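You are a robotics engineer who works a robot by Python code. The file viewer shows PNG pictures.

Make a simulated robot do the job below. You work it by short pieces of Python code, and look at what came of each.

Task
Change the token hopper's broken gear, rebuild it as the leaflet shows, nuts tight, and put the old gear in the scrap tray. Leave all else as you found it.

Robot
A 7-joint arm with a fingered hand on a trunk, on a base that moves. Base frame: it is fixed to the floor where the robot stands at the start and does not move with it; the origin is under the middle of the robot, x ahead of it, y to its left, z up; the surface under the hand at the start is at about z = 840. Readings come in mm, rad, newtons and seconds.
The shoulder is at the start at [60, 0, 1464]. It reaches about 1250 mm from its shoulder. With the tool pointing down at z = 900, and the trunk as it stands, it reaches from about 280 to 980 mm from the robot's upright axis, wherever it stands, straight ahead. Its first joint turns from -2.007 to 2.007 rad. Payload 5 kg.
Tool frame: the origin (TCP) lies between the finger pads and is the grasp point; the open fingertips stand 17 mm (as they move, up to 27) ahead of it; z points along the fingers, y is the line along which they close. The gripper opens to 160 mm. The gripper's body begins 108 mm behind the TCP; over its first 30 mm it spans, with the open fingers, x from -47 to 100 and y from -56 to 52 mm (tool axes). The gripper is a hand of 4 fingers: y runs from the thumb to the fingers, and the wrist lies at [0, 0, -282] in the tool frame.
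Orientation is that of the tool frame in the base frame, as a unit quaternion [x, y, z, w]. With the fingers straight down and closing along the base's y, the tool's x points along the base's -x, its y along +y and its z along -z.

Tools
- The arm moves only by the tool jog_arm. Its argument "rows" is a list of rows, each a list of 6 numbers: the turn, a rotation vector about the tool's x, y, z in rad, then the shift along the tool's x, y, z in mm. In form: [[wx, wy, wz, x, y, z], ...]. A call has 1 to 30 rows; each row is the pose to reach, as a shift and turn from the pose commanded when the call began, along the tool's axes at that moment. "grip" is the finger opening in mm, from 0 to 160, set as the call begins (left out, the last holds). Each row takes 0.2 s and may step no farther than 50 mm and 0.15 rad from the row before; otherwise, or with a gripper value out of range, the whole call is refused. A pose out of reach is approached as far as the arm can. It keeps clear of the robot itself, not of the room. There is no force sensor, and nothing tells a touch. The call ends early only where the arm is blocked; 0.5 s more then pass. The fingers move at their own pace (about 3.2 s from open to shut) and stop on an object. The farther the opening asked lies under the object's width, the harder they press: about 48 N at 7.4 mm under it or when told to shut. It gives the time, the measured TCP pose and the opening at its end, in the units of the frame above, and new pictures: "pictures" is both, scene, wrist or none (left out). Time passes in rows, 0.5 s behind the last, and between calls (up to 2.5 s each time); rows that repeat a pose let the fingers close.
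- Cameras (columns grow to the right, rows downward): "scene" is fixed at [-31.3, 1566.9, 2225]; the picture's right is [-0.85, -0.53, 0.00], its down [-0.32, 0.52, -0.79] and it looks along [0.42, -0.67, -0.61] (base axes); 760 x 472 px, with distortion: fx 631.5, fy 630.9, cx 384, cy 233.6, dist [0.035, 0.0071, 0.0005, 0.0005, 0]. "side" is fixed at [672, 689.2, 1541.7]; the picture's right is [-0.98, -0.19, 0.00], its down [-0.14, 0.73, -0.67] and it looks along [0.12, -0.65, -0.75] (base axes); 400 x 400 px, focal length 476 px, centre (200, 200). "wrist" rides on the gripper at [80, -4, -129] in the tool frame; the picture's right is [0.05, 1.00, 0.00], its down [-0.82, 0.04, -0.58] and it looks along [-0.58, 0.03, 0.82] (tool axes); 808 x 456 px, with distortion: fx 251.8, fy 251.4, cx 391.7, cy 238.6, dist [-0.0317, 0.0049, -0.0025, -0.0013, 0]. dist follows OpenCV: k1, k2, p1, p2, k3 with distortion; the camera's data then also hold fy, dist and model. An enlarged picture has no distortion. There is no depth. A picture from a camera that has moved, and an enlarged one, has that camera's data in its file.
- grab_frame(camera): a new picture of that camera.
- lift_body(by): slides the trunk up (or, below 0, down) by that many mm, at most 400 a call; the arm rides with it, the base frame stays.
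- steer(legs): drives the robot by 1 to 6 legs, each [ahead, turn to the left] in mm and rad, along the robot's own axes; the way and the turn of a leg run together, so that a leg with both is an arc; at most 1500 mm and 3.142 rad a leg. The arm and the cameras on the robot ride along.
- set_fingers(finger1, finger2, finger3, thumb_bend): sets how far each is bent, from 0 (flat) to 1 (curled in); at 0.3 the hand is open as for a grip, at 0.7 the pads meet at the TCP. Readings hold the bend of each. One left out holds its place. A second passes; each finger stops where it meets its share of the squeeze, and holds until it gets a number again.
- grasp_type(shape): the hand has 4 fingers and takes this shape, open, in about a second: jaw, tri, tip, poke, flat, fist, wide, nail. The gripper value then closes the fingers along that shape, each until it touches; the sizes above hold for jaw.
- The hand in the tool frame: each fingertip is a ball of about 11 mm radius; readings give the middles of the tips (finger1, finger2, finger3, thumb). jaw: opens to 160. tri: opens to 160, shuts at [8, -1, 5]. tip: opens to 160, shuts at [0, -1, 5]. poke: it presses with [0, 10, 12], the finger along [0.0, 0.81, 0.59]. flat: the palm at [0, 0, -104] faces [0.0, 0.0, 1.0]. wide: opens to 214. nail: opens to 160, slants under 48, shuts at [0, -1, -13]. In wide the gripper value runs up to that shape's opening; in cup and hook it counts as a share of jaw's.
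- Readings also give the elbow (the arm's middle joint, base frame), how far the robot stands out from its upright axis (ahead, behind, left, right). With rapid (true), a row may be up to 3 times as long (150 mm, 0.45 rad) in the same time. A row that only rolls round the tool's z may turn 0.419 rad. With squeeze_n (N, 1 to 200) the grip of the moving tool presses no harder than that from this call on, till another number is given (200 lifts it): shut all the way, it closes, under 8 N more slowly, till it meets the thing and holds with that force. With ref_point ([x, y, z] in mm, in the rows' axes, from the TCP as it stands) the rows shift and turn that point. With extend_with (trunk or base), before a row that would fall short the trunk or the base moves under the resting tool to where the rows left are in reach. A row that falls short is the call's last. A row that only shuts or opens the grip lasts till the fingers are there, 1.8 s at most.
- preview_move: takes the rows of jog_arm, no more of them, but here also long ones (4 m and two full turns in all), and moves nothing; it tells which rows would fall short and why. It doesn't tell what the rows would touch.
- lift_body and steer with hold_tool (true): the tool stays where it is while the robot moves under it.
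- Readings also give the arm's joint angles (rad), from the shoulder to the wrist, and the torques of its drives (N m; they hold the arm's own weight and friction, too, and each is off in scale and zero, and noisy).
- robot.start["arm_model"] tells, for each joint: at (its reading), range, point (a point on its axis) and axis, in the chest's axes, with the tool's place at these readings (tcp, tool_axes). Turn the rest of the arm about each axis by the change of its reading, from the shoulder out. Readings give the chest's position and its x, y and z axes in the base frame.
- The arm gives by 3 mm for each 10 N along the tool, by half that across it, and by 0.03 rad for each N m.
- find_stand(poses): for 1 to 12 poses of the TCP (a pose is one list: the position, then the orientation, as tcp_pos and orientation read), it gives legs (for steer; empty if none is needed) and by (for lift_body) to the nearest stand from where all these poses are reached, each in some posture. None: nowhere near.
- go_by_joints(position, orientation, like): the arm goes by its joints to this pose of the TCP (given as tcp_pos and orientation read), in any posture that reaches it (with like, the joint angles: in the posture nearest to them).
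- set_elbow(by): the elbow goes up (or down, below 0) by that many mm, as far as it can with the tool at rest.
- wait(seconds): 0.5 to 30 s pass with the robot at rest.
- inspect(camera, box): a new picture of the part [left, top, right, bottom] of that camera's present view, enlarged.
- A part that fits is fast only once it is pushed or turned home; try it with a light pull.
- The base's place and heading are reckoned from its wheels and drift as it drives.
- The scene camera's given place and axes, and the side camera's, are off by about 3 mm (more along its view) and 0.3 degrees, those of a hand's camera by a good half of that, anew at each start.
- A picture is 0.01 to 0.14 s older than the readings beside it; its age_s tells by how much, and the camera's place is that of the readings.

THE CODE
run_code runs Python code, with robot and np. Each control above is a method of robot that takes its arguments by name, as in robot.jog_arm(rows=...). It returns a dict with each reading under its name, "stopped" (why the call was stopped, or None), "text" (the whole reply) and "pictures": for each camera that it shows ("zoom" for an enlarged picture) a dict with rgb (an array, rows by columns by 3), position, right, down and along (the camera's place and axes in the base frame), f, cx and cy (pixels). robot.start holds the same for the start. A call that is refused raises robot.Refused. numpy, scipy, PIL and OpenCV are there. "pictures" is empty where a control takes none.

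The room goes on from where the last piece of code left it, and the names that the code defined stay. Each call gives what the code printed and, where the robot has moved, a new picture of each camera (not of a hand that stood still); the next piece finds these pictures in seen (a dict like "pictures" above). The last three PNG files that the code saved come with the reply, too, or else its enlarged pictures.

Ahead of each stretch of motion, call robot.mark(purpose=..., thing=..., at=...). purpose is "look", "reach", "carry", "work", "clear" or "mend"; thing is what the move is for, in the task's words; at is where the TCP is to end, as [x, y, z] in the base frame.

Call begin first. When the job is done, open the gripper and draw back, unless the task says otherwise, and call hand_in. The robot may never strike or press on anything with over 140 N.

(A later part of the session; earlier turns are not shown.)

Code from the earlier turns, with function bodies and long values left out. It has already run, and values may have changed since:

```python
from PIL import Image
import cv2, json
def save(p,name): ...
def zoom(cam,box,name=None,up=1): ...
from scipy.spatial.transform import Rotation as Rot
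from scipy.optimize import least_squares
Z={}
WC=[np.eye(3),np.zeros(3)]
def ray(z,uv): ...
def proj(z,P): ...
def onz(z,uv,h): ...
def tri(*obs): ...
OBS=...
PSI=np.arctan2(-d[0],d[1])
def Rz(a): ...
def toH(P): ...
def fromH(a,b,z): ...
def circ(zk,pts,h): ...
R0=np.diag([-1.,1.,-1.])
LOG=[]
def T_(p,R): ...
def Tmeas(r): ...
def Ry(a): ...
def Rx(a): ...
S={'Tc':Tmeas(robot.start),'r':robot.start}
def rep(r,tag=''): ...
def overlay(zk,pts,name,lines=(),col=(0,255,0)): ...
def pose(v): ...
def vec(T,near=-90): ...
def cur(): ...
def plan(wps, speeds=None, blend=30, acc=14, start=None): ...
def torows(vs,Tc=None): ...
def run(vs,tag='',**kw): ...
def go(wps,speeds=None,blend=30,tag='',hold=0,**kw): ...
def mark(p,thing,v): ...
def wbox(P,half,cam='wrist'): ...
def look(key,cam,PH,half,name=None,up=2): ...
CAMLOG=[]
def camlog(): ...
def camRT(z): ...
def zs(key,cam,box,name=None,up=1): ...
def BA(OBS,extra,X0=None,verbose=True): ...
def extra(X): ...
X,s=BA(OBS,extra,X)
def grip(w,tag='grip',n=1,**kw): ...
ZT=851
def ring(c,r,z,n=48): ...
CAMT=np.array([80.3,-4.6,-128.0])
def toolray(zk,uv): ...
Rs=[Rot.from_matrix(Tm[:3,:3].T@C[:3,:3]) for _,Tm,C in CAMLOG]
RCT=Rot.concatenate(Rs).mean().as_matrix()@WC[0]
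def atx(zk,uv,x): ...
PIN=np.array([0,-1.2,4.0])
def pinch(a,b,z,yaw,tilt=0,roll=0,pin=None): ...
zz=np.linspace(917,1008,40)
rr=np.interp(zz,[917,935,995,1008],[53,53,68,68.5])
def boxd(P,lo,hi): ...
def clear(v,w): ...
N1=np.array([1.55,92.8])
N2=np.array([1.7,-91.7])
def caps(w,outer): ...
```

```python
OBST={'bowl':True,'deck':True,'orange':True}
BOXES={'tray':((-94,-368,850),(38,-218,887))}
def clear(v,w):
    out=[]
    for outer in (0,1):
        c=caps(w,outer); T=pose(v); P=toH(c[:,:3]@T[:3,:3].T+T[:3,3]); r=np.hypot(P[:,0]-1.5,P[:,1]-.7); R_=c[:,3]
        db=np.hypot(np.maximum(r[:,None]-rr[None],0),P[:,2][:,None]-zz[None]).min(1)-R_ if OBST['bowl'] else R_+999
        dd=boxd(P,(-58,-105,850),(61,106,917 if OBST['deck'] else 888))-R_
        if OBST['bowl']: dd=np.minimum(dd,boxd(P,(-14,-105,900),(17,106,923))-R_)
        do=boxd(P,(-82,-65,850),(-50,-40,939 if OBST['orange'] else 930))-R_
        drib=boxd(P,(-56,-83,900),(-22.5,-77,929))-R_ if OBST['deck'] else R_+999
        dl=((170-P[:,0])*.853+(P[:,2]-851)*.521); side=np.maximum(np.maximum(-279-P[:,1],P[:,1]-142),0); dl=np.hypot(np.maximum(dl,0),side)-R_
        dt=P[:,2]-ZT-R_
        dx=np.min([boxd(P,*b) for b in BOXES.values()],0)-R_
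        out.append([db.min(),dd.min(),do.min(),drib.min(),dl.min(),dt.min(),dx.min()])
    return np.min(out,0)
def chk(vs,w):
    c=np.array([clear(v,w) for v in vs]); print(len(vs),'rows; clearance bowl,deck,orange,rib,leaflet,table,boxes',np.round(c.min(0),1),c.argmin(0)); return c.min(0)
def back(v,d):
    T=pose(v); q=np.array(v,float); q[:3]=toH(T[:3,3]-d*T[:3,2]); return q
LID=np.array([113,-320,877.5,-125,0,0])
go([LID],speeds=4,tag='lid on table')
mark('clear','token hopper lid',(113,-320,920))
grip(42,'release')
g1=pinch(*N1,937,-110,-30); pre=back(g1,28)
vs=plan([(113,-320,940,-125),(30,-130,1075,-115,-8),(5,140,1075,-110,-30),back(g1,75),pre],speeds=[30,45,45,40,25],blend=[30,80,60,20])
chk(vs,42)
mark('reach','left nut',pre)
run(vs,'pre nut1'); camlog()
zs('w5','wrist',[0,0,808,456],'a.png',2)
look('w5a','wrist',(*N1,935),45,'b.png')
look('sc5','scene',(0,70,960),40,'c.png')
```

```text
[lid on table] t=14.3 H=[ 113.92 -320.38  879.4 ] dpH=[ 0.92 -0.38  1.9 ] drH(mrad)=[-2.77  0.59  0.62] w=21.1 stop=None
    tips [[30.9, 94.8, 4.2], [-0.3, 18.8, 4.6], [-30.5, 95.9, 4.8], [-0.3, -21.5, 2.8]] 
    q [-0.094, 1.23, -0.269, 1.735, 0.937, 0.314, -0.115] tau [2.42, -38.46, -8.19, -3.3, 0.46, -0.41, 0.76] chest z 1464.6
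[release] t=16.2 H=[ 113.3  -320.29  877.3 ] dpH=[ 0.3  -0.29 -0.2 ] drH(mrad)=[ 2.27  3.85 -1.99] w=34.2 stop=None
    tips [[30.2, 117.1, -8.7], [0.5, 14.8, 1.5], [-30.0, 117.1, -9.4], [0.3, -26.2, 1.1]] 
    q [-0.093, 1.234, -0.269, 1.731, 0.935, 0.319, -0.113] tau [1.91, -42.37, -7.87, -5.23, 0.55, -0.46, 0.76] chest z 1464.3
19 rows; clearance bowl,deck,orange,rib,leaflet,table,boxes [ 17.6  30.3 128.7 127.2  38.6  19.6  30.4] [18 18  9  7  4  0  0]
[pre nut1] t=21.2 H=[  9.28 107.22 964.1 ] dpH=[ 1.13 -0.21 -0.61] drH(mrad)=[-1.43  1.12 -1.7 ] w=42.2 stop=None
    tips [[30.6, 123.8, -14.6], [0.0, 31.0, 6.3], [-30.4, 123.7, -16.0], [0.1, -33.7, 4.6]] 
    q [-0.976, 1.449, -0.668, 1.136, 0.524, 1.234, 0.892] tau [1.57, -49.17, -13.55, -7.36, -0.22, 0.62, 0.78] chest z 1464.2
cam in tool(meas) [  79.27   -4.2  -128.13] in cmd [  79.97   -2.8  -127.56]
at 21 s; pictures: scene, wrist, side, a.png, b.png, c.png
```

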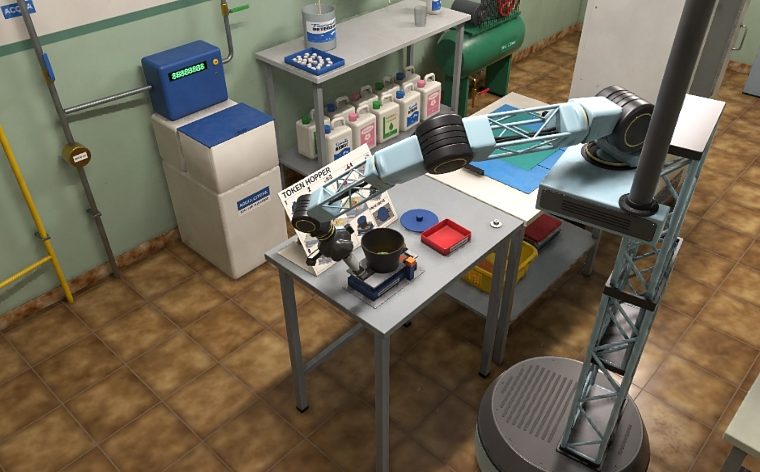

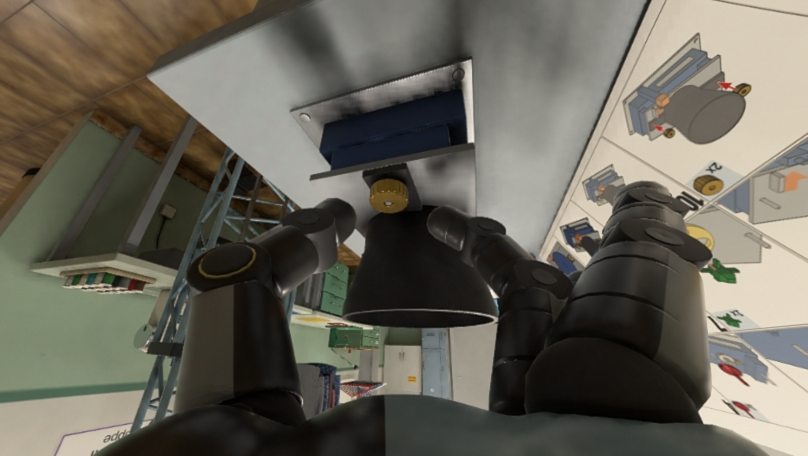

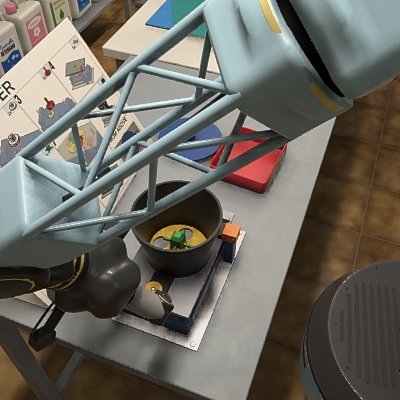

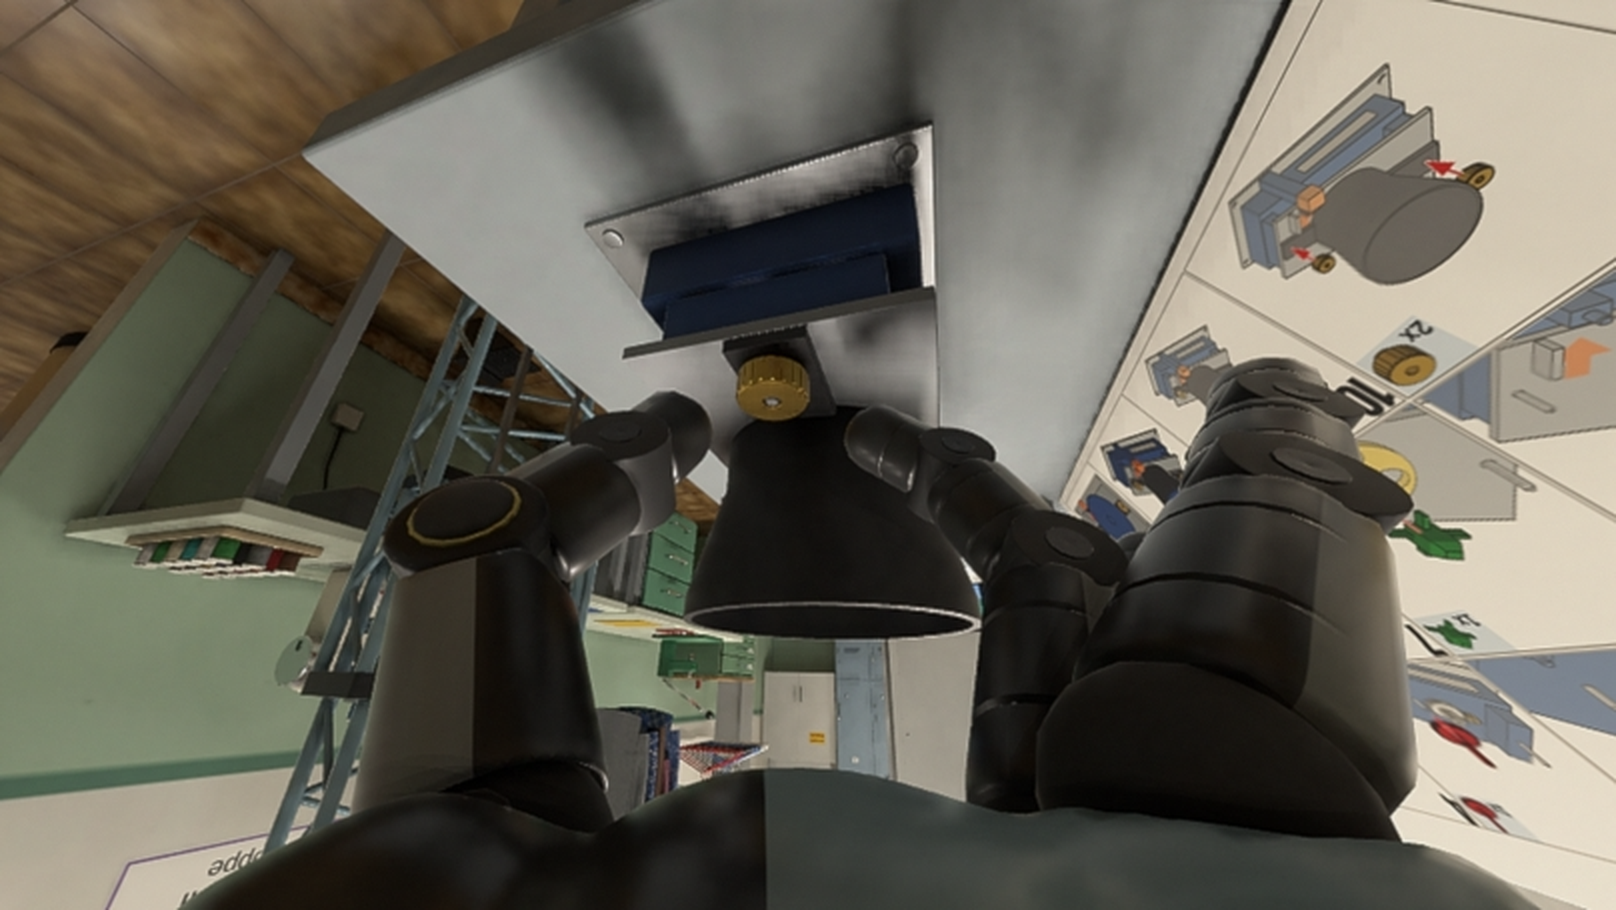

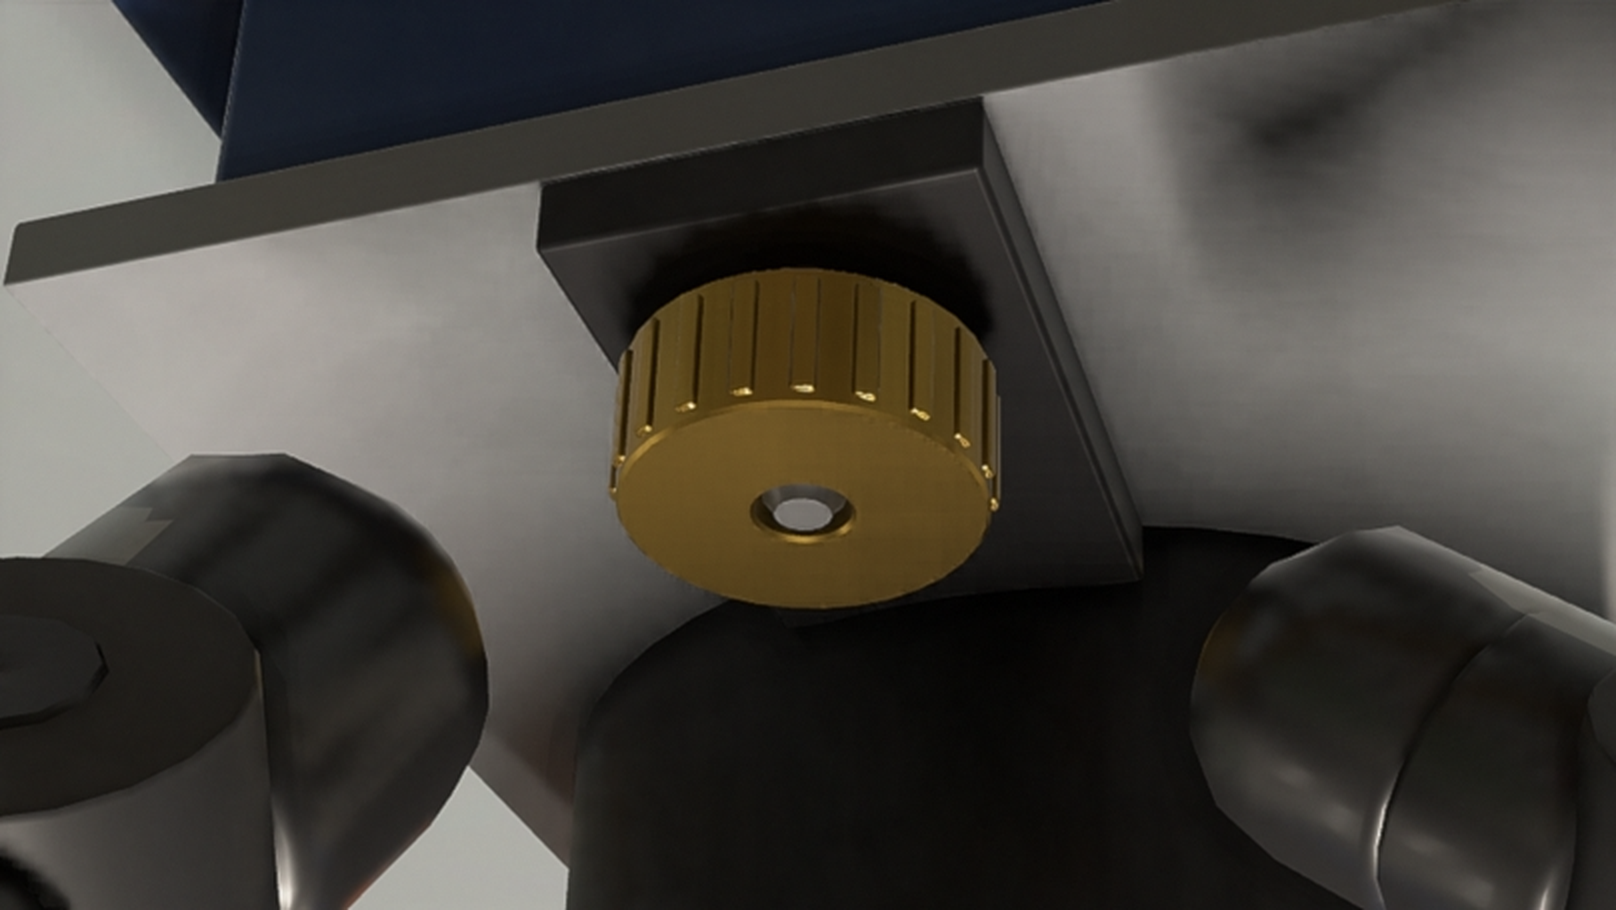

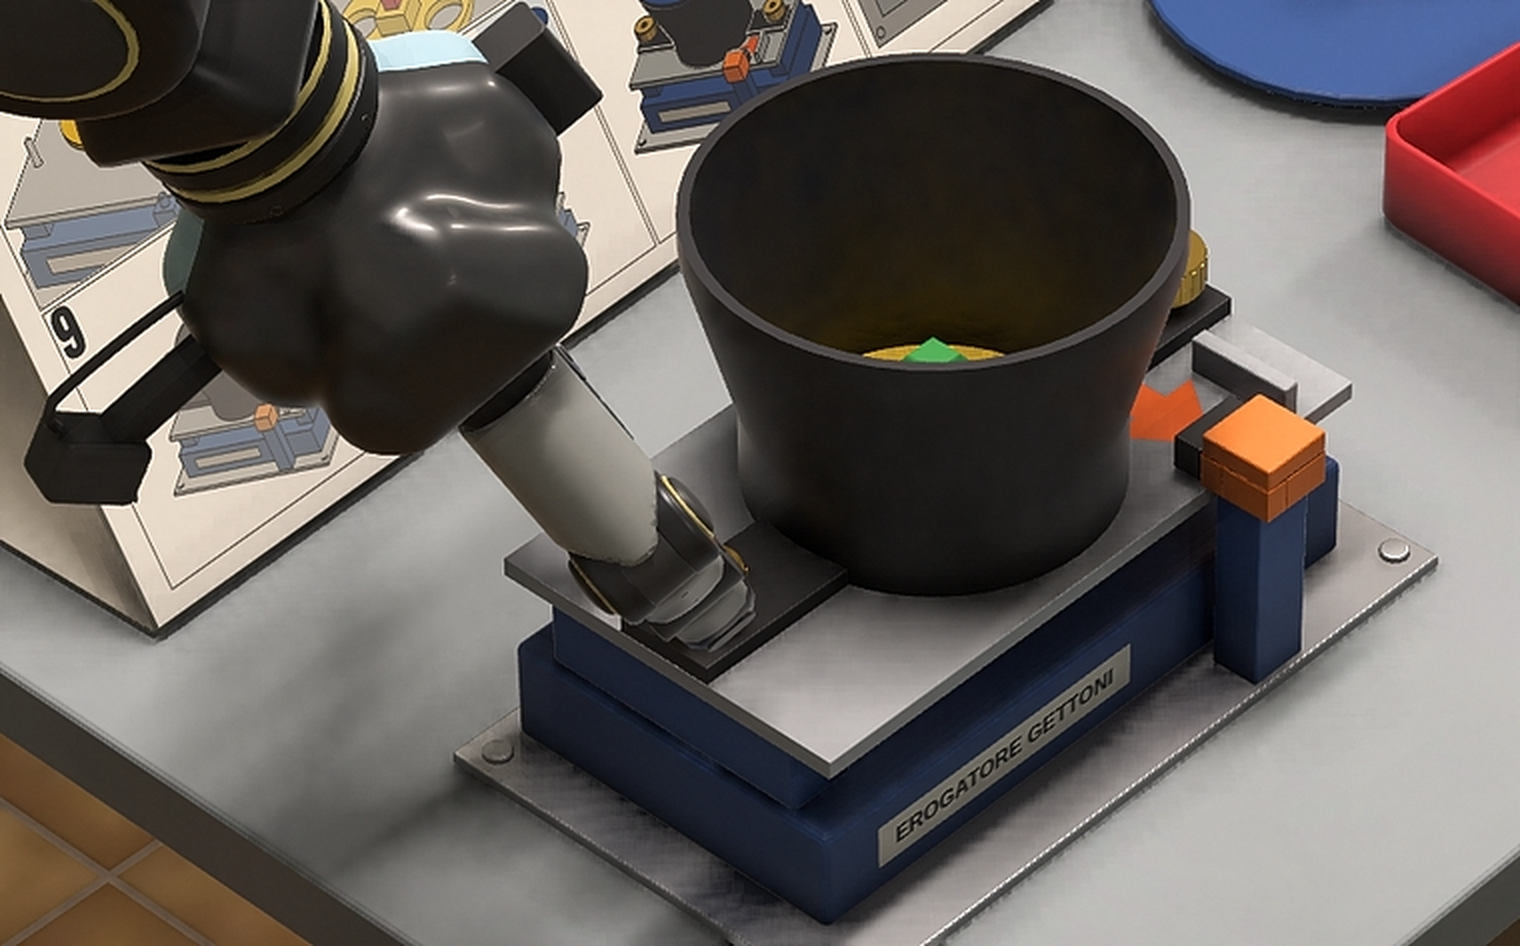

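```python
OBS['ear1N']=[('w2a',(671,240)),('si_h',(380,852)),('w5a',(538,248))]
OBS['ear1L']=[('w2a',(1015,261)),('si_h',(259,812)),('w5a',(978,170))]
for k,o in {'deckN':('w5a',(5,284)),'nut1':('w5a',(803,512)),'scrB':('w5',(612,238)),'scrA':('w5',(905,155)),'deckL':('w5',(936,299)),'tFL':('w5',(303,153))}.items(): OBS[k].append(o)
X,s=BA(OBS,extra,X)
def ball(zk,pts,r):
    D=np.array([toolray(zk,p)[1] for p in pts]); D/=np.linalg.norm(D,axis=1)[:,None]
    return D
def fitball(zk,pts,guess,r=None):
    D=ball(zk,pts,r)
    def res(x):
        c=np.array([x[0],x[1],guess[2]])-CAMT; return np.linalg.norm(np.cross(D,c),axis=1)-(x[2] if r is None else r)
    s=least_squares(res,[guess[0],guess[1],11.]); return s.x,np.abs(s.fun).max()
RCT=Rot.concatenate([Rot.from_matrix(Tm[:3,:3].T@C[:3,:3]) for _,Tm,C in CAMLOG]).mean().as_matrix()@WC[0]
print('cam in tool',np.mean([(C[:3,3]-Tm[:3,3])@Tm[:3,:3] for _,Tm,C in CAMLOG],0))
print('thumb',fitball('w5a',[(340,476),(400,510),(450,565),(478,625),(489,690),(478,750)],(0,-33.7,4.2)))
print('f2',fitball('w5a',[(1320,545),(1270,565),(1215,622),(1195,675),(1191,710),(1200,765)],(0,31,6.2)))
print('thumb',fitball('w2b',[(370,385),(420,412),(455,465),(472,525),(468,570),(450,610)],(0,-37.6,4.0)))
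print('f2',fitball('w2b',[(1190,430),(1140,456),(1105,497),(1086,555),(1092,590),(1110,625)],(0,34.7,6.2)))
def truetool(zk):
    R,p=camRT(Z[zk]); Rt=R@RCT.T; return T_(p-Rt@CAMT,Rt)
print('true tool',vec(truetool('w5a')),'cmd',cur())
# nut side height
p,d=ray('w5a',(803,268)); n1=X['nut1']
for uv in ((803,268),(803,402)):
    p,d=ray('w5a',uv); ts=np.linspace(100,220,2400); Q=p+ts[:,None]*d; i=np.argmax(np.hypot(*(Q[:,:2]-n1[:2]).T)<12.5); print(toH(Q[i]))
print('lid',circ('sc5',[(1150,10),(1200,65),(1300,100),(1370,104)],862))
```

```text
[-2.31 -1.21  0.84  2.25  0.66 -0.47 -5.76 -1.07  1.07  3.22 -1.08  3.22  1.88  1.62  0.26 -0.27 -0.16  0.33] 19.92996921911302
{0: [-0.1, -0.3, -0.3, 3.4, 0.3, 0.2], 1: [0.5, 0.1, -0.6, -0.0, 0.0, 0.1], 2: [0.9, -0.1, 1.3, -0.1, 0.0, -0.2], 110: [-0.1, -0.2, -0.1, -0.0, -0.1, -0.2]}
knob [   1.6     0.84 1030.96] maxres 1.1
nut1 [  1.64  92.94 939.41] maxres 1.4
scrA [ 57.73 115.5  856.68] maxres 1.9
scrB [-68.22 115.16 856.56] maxres 2.9
scrC [ -68.23 -112.93  856.66] maxres 1.6
deckN [-58.  105.7 917.1] maxres 2.0
deckL [ 61.29 105.96 917.11] maxres 1.9
deckR [ -58.17 -104.24  917.18] maxres 1.2
o1 [-58.32 -64.05 938.18] maxres 1.4
o2 [-80.54 -63.81 938.41] maxres 1.9
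o3 [-81.53 -40.31 939.12] maxres 4.7
o4 [-58.02 -40.66 938.46] maxres 1.3
baseN [-77.74 122.16 855.3 ] maxres 1.7
gear [-103.82 -489.22  870.67] maxres 0.9
tFR [-166.3  -576.46  849.72] maxres 1.9
tFL [-166.67  178.59  848.72] maxres 2.8
tBR [ 389.   -575.65  849.44] maxres 1.7
mat [ -77.86 -748.05  845.54] maxres 1.8
f2a [-151.9  -446.36 1134.38] maxres 0.1
f2b [-152.78 -441.51 1123.11] maxres 0.3
f3a [-122.3  -440.22 1134.67] maxres 0.5
f3b [-122.98 -436.21 1122.89] maxres 0.6
f1a [-181.65 -451.96 1134.35] maxres 0.5
f1b [-182.38 -447.6  1122.85] maxres 0.4
nut2 [  1.79 -91.2  939.41] maxres 0.0
ear1N [-14.05 105.57 923.11] maxres 3.4
ear1L [ 17.34 105.64 923.49] maxres 2.0
cam in tool [  79.99   -4.37 -128.47]
thumb (array([ -0.78, -35.09,  13.54]), np.float64(0.08087493023738723))
f2 (array([-0.12, 32.3 , 10.4 ]), np.float64(0.06129092403554992))
thumb (array([ -0.3 , -38.14,  12.6 ]), np.float64(0.19128176917212691))
f2 (array([-0.35, 35.99, 10.58]), np.float64(0.18290613486890983))
true tool [   9.08  105.97  964.52 -110.03  -30.19    0.06] cmd [   8.15  107.42  964.71 -110.    -30.      0.  ]
[  5.18 104.91 928.34]
[  5.51 104.83 939.05]
lid (array([ 110.16, -302.07]), np.float64(61.410709814907186))
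at 21 s; pictures: none, as the robot has not moved
```

```python
CAMT=np.array([80.2,-4.5,-128.3]); PIN=np.array([0,0,4.2])
S['Tc'][:3,3]+=Rz(PSI)@np.array([0.7,-0.6,-1.0])
N1=np.array([1.6,92.9]); N2=np.array([1.75,-91.4])
def arc(N,z0,z1,y0,y1,tilt,step=7.5,roll=0):
    n=max(2,int(np.ceil(abs(y1-y0)/step))+1)
    t=np.arange(1,n+1)/n; 
    # gentle ends
    w=np.ones(n); w[0]=w[-1]=0.5; s=np.cumsum(w)/w.sum()
    return [pinch(*N,z0+(z1-z0)*k,y0+(y1-y0)*k,tilt,roll) for k in s]
g1=pinch(*N1,936.5,-110,-30)
vs=plan([g1],speeds=14); chk(vs,36)
mark('reach','left nut',g1)
run(vs,'at nut1',grip=35)
look('w6a','wrist',(*N1,935),40,'a.png')
mark('work','left nut',g1)
grip(17,'pinch',squeeze_n=48)
look('w6b','wrist',(*N1,935),40,'b.png')
vs=arc(N1,936.5,937,-110,-44,-30); chk(vs,24)
run(vs,'stroke1'); camlog()
look('w6c','wrist',(*N1,935),40,'c.png')
```

```text
3 rows; clearance bowl,deck,orange,rib,leaflet,table,boxes [ 12.5   4.9 134.2 140.3  67.3  57.9 255.2] [2 2 2 2 2 2 2]
[at nut1] t=22.3 H=[  3.59  95.35 941.  ] dpH=[1.27 0.48 0.86] drH(mrad)=[-1.43  1.12 -1.7 ] w=33.6 stop=None
    tips [[29.5, 124.4, -15.6], [0.0, 28.6, 6.3], [-30.2, 124.3, -14.6], [0.7, -30.2, 3.6]] 
    q [-0.976, 1.466, -0.654, 1.161, 0.529, 1.192, 0.887] tau [0.84, -48.4, -14.03, -6.94, -0.25, 0.69, 0.83] chest z 1464.2
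[pinch] t=23.6 H=[  1.94  94.93 941.5 ] dpH=[-0.38  0.06  1.36] drH(mrad)=[-0.18 -0.35 -1.45] w=21.7 stop=None
    tips [[30.0, 111.0, -4.1], [0.6, 20.3, 5.5], [-30.1, 110.6, -4.7], [0.0, -21.8, 3.5]] 
    q [-0.977, 1.466, -0.656, 1.162, 0.529, 1.189, 0.888] tau [1.24, -50.28, -15.48, -7.89, -0.51, 0.55, 0.83] chest z 1464.2
10 rows; clearance bowl,deck,orange,rib,leaflet,table,boxes [  8.8   2.3 102.3 140.6  67.   58.  260.2] [9 8 9 9 0 0 0]
[stroke1] t=26.0 H=[  0.47  94.65 940.6 ] dpH=[ 0.38  0.3  -0.04] drH(mrad)=[-0.26  7.4  -7.74] w=21.6 stop=None
    tips [[29.9, 93.2, 4.5], [0.6, 20.3, 5.5], [-30.1, 96.8, 4.1], [-0.5, -21.9, 3.0]] 
    q [-1.18, 1.333, -0.592, 1.583, 0.195, 0.483, 0.169] tau [2.48, -45.48, -16.37, -6.0, -0.51, -0.71, 0.65] chest z 1466.2
cam in tool(meas) [  80.26   -3.65 -128.66] in cmd [  79.57   -1.75 -129.03]
at 26 s; pictures: scene, wrist, side, a.png, b.png, c.png
```

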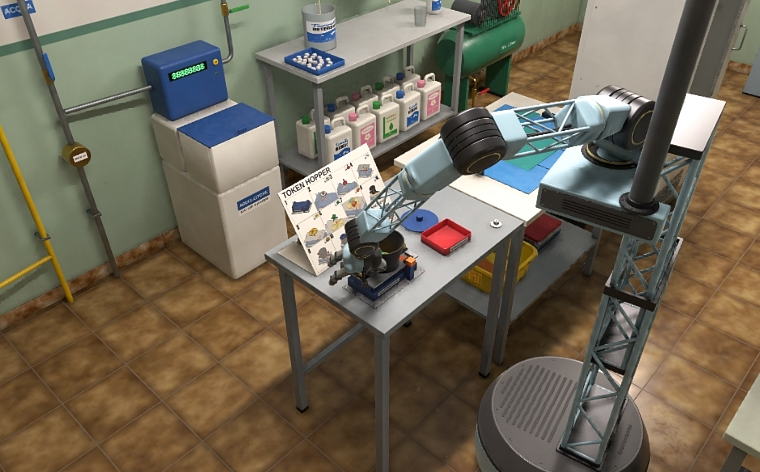

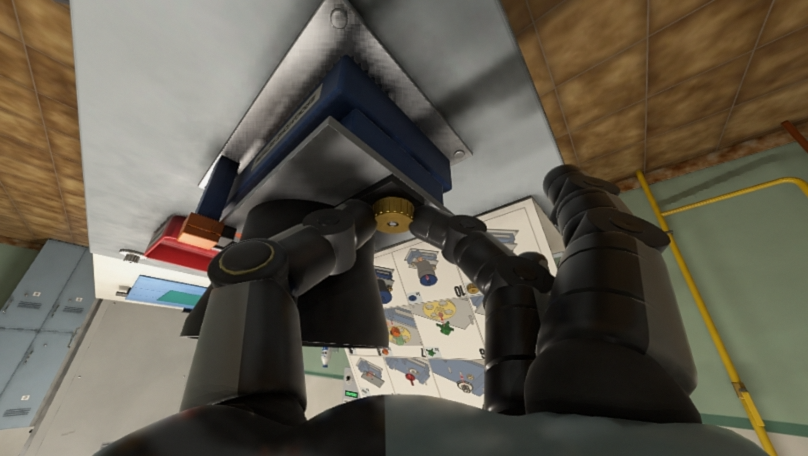

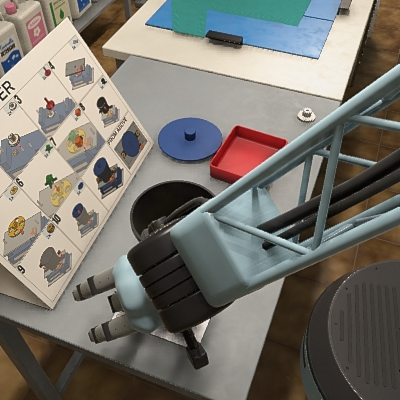

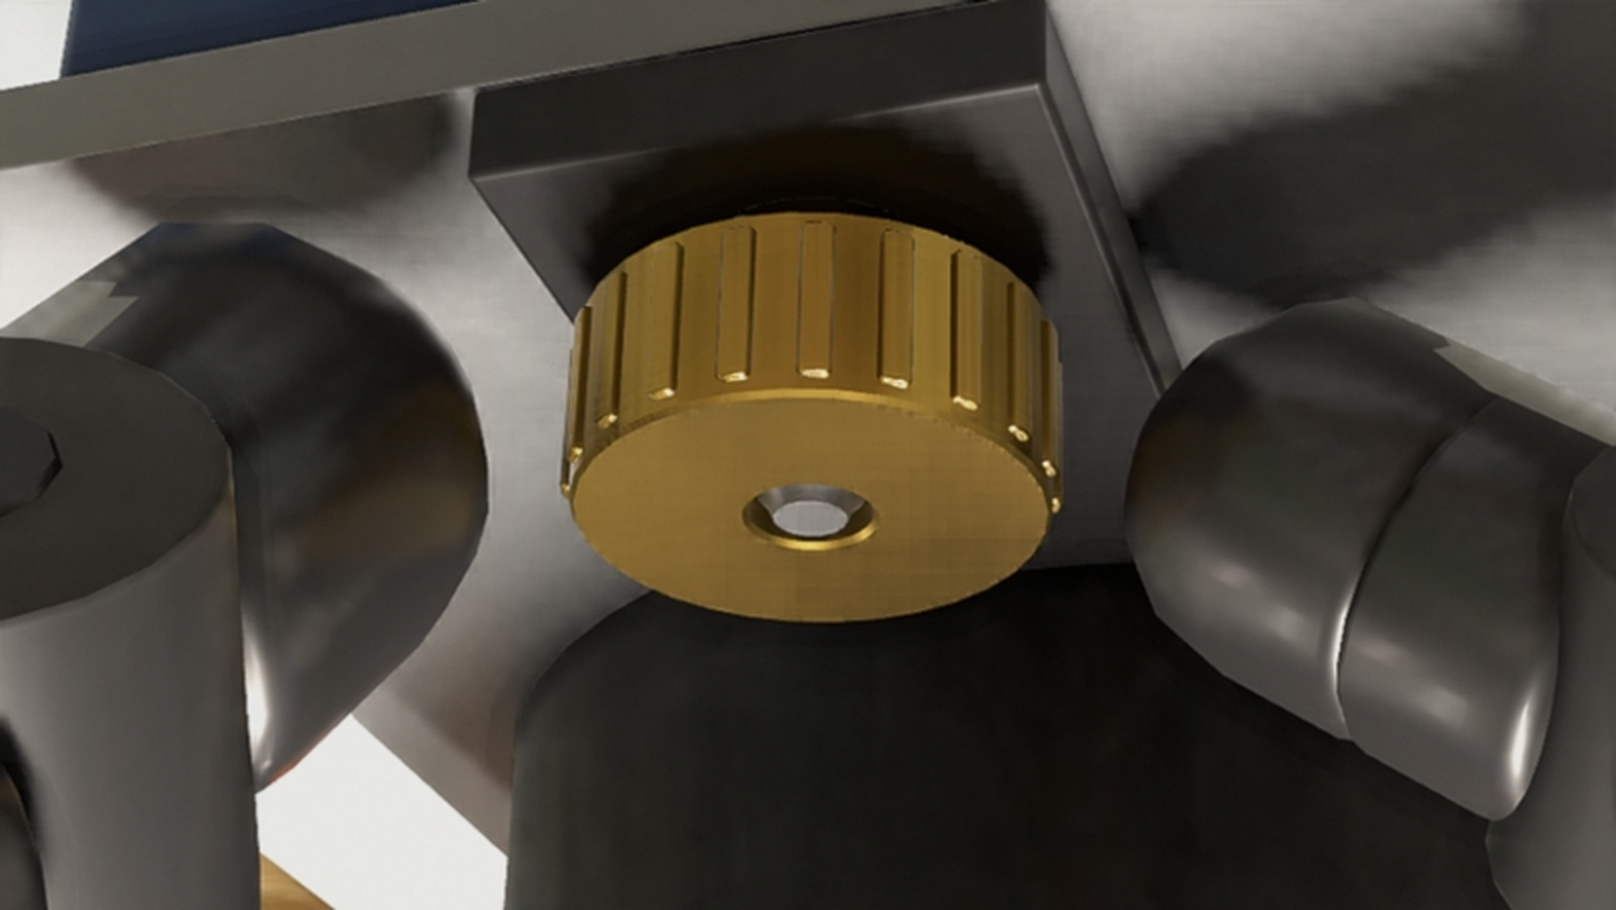

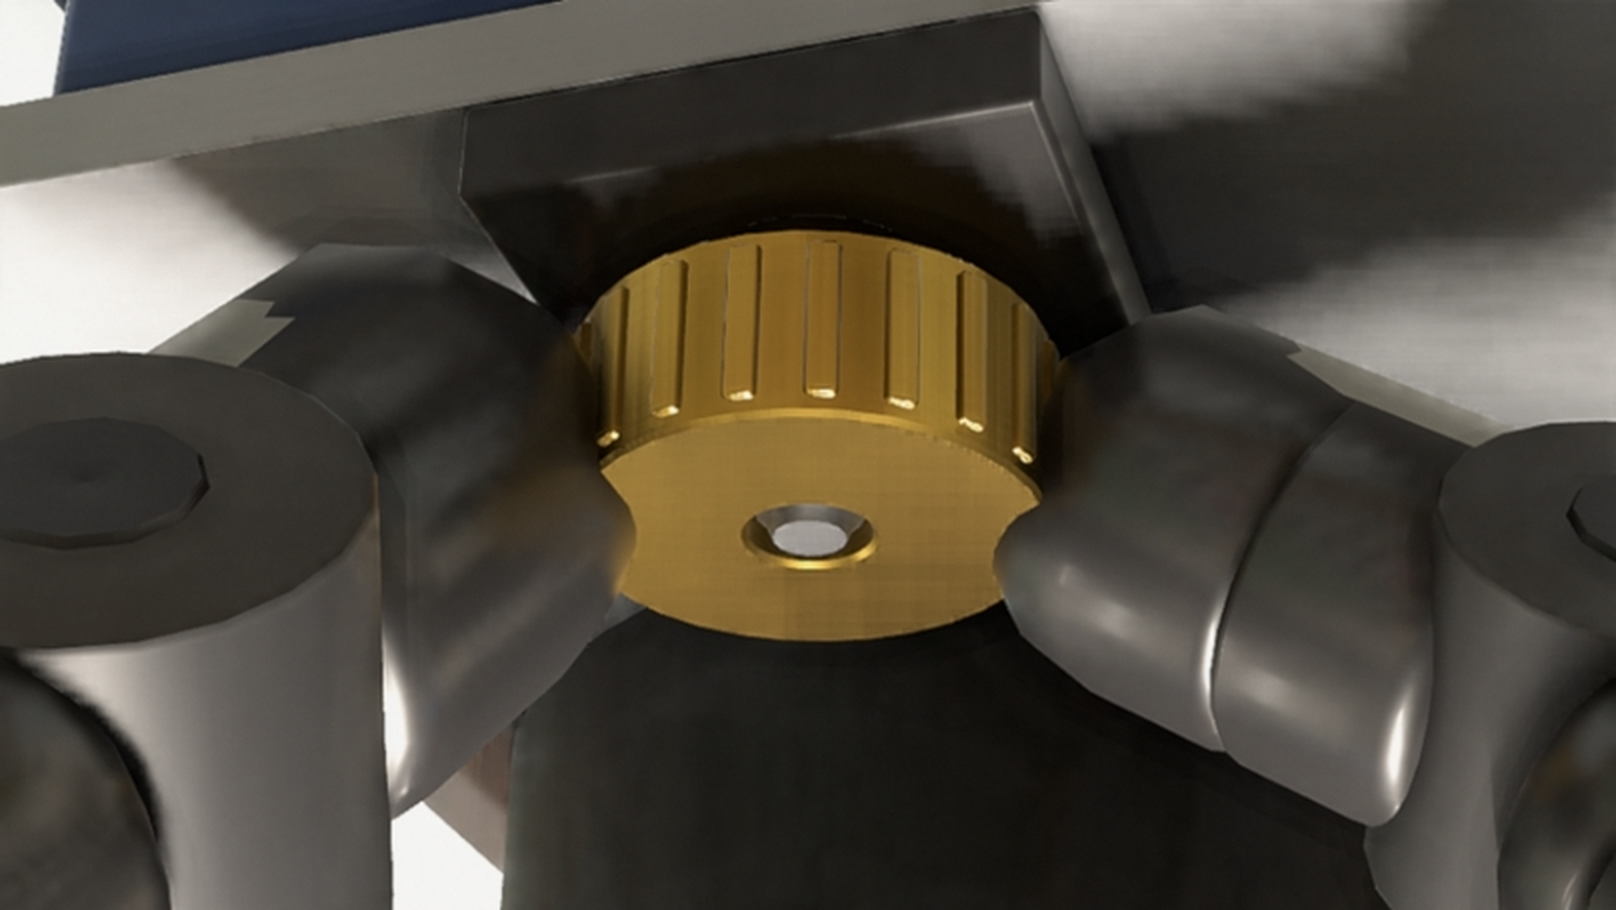

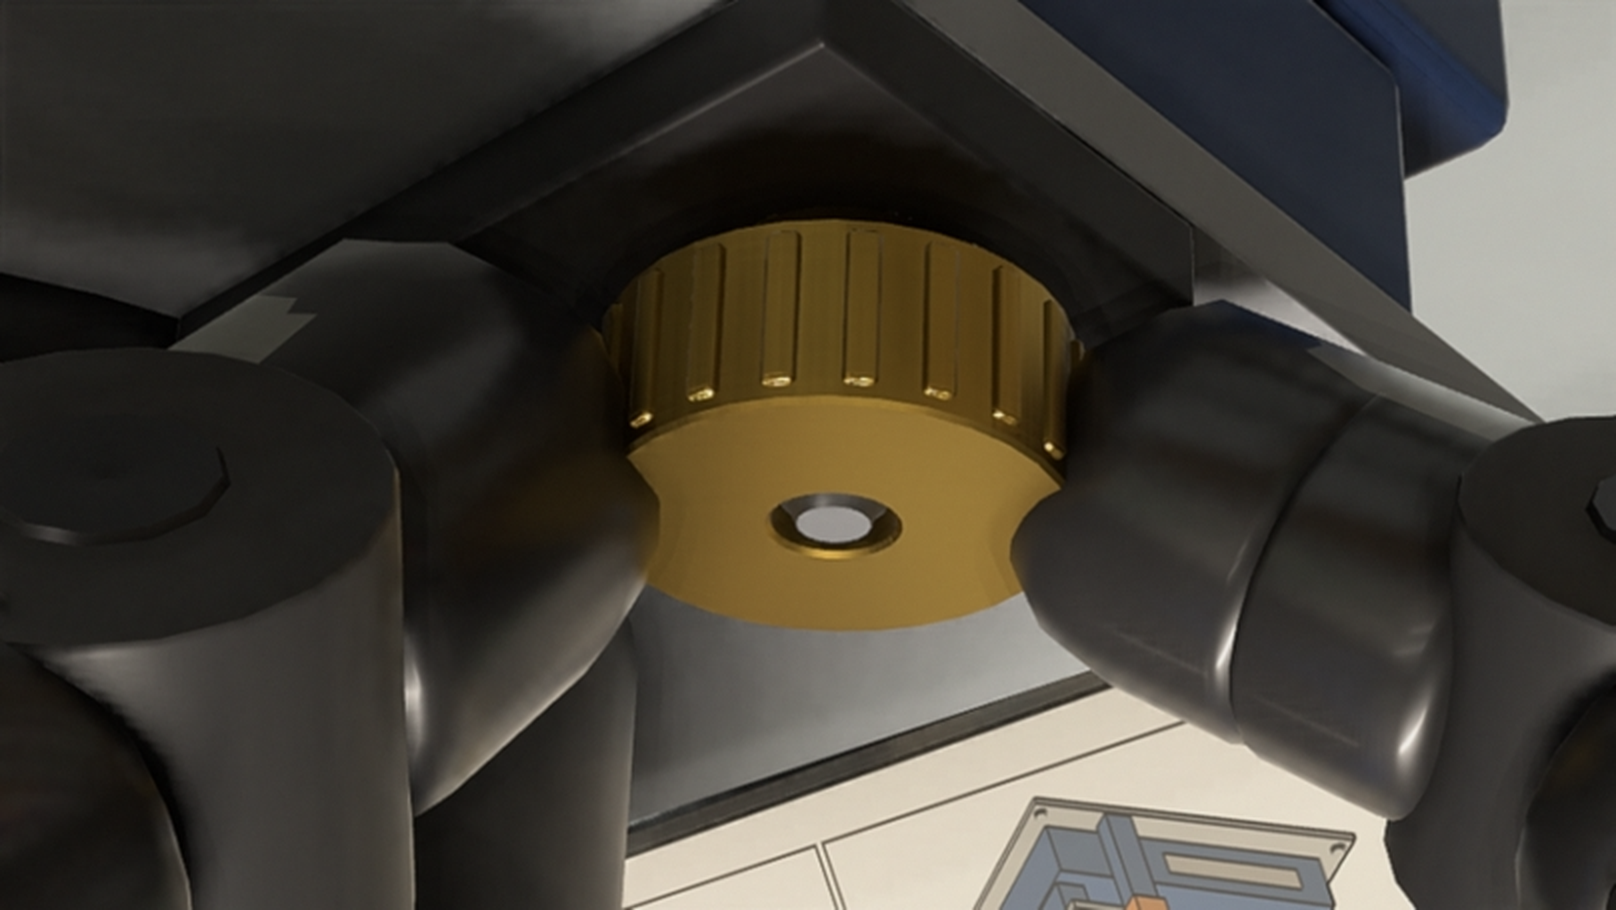

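```python
def crop(zk,c,h,sc):
    z=Z[zk]; up=z['up']; im=Image.fromarray(np.asarray(z['rgb']).astype(np.uint8)); u,v=c[0]/up,c[1]/up
    return im.transform((int(2*h*sc),int(2*h*sc)),Image.EXTENT,(u-h,v-h,u+h,v+h),Image.BICUBIC)
def sheet(ims,name):
    W=sum(i.width for i in ims); o=Image.new('RGB',(W,max(i.height for i in ims))); x=0
    for i in ims: o.paste(i,(x,0)); x+=i.width
    o.save(name)
sheet([crop('w6b',(809,537),40,10),crop('w6c',(835,526),40,10)],'a.png')
print(Z['w6b']['f'])
```

```text
1425.0
at 26 s; pictures: a.png
```

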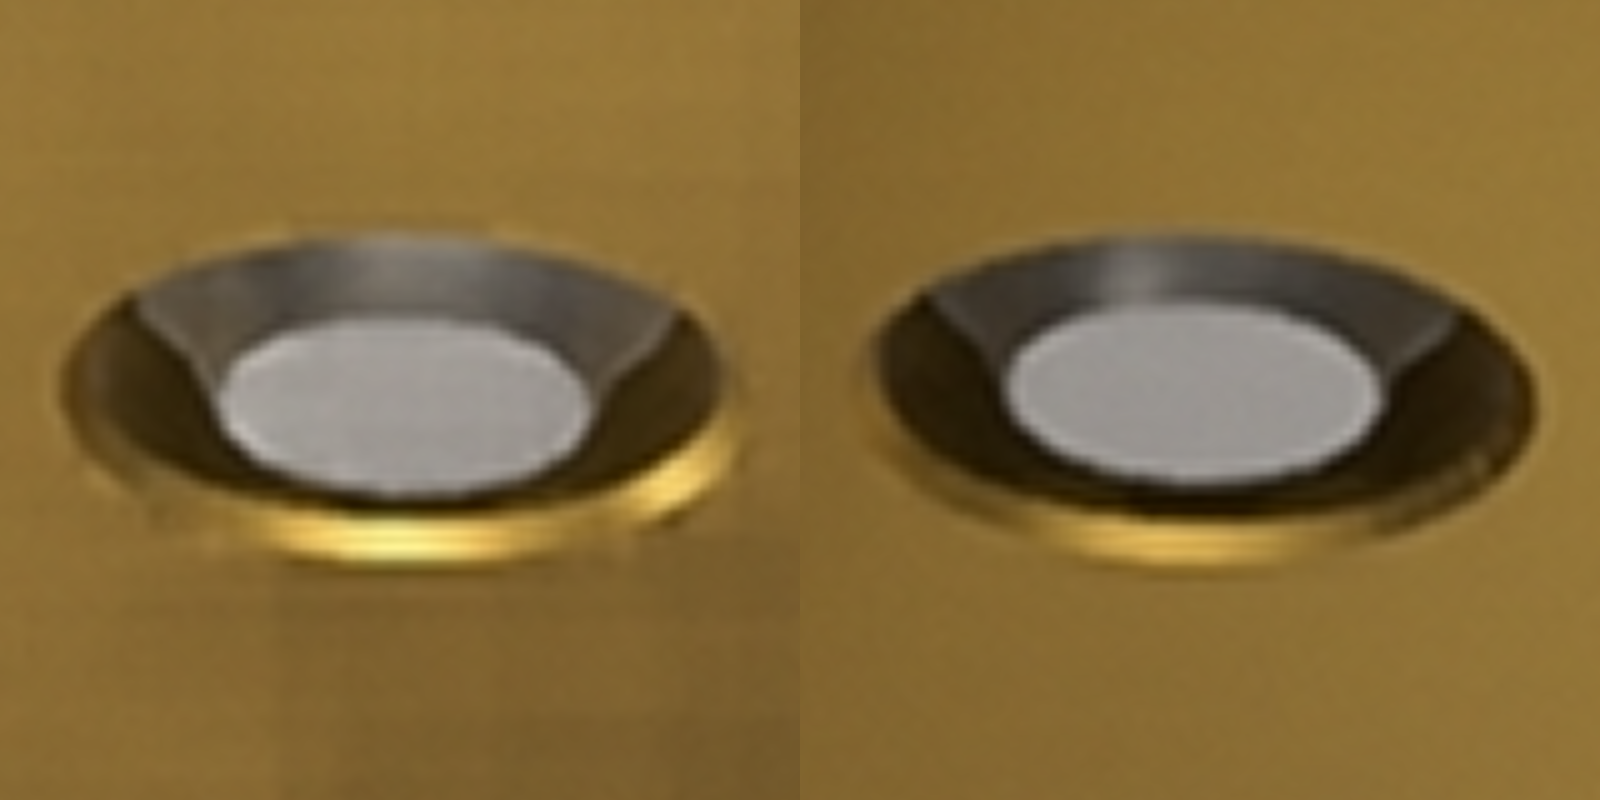

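```python
def goldmask(z):
    h=cv2.cvtColor(np.asarray(z['rgb']).astype(np.uint8),cv2.COLOR_RGB2HSV)
    m=((h[...,0]>12)&(h[...,0]<32)&(h[...,1]>120)&(h[...,2]>60)).astype(np.uint8)
    m=cv2.morphologyEx(m,cv2.MORPH_CLOSE,np.ones((7,7),np.uint8))
    n,l,st,c=cv2.connectedComponentsWithStats(m); return l==(1+np.argmax(st[1:,4]))
def match(ref,z,c,hw,hh):
    a=cv2.cvtColor(np.asarray(ref['rgb']).astype(np.uint8),cv2.COLOR_RGB2GRAY).astype(np.float32); b=cv2.cvtColor(np.asarray(z['rgb']).astype(np.uint8),cv2.COLOR_RGB2GRAY).astype(np.float32)
    u,v=int(c[0]),int(c[1]); t=a[v-hh:v+hh,u-hw:u+hw]; m=cv2.matchTemplate(b,t,cv2.TM_CCOEFF_NORMED); _,sc,_,(x,y)=cv2.minMaxLoc(m)
    return np.array([x+hw-u,y+hh-v],float),sc
def nutrise(ref,z):
    d,sc=match(ref,z,proj(ref,X['ear1N'])/ref['up'],45,22)
    def low(q):
        m=goldmask(q); ys,xs=np.nonzero(m); xc=int(xs.mean()); return np.mean([np.nonzero(m[:,x])[0].max() for x in range(xc-8,xc+9)])
    return (low(z)-low(ref)-d[1])/(ref['f']/158*0.90),sc
def short(r,tag=''):
    S['r']=r; Tm=Tmeas(r); Tc=S['Tc']; LOG.append(dict(tag=tag,Tc=Tc.copy(),Tm=Tm,r={k:v for k,v in r.items() if k!='pictures'}))
    if r['stopped']: print(r['text']); raise RuntimeError(r['stopped'])
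    return f"dp={(Tm[:3,3]-Tc[:3,3])@Rz(PSI)} drz={Rot.from_matrix(Tm[:3,:3]@Tc[:3,:3].T).as_rotvec()[2]*1000:.0f} w={r['gripper_width']} tau7={r['joint torques'][6]}"
def qrun(vs,tag='',**kw):
    r=robot.jog_arm(rows=torows(vs),**kw); S['Tc']=pose(vs[-1]); S['yaw']=vs[-1][3]; return short(r,tag)
REF=look('n1ref','wrist',(*N1,931),45,None)
ANG={'n1':62.}
def unstroke(N,key,z0,ya,yb,tilt,bias=1.5,sq=20,wo=34,wc=19,roll=0):
    c=cur(); zc=toH((S['Tc']@np.r_[PIN,1])[:3])[2]
    a=qrun([c]*2+arc(N,zc,z0,c[3],ya,tilt,8.3,roll),'back',grip=wo)
    b=qrun([cur()]*3+arc(N,z0,z0+bias,ya,yb,tilt,8.3,roll),'turn',grip=wc,squeeze_n=sq)
    ANG[key]+=abs(yb-ya)
    return a,b
mark('work','left nut',g1)
for i in range(2):
    a,b=unstroke(N1,'n1',936.3+ANG['n1']/360,-112,-43,-30)
    z=look('n1_%d'%i,'wrist',(*N1,931),45,'ab'[i]+'.png')
    print(a,'|',b,'| angle',ANG['n1'],'rise',nutrise(REF,z))
```

```text
dp=[ 0.27 -1.    0.89] drz=-4 w=36.3 tau7=0.79 | dp=[ 0.99  0.43 -0.21] drz=-0 w=24.3 tau7=0.81 | angle 131.0 rise (np.float64(0.46498732204786763), 0.9794358015060425)
dp=[ 1.19  0.6  -0.6 ] drz=-3 w=34.0 tau7=0.77 | dp=[ 2.13  0.34 -0.8 ] drz=1 w=21.8 tau7=0.86 | angle 200.0 rise (np.float64(0.6934021469134827), 0.9839388728141785)
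at 41 s; pictures: scene, wrist, side, a.png, b.png
```

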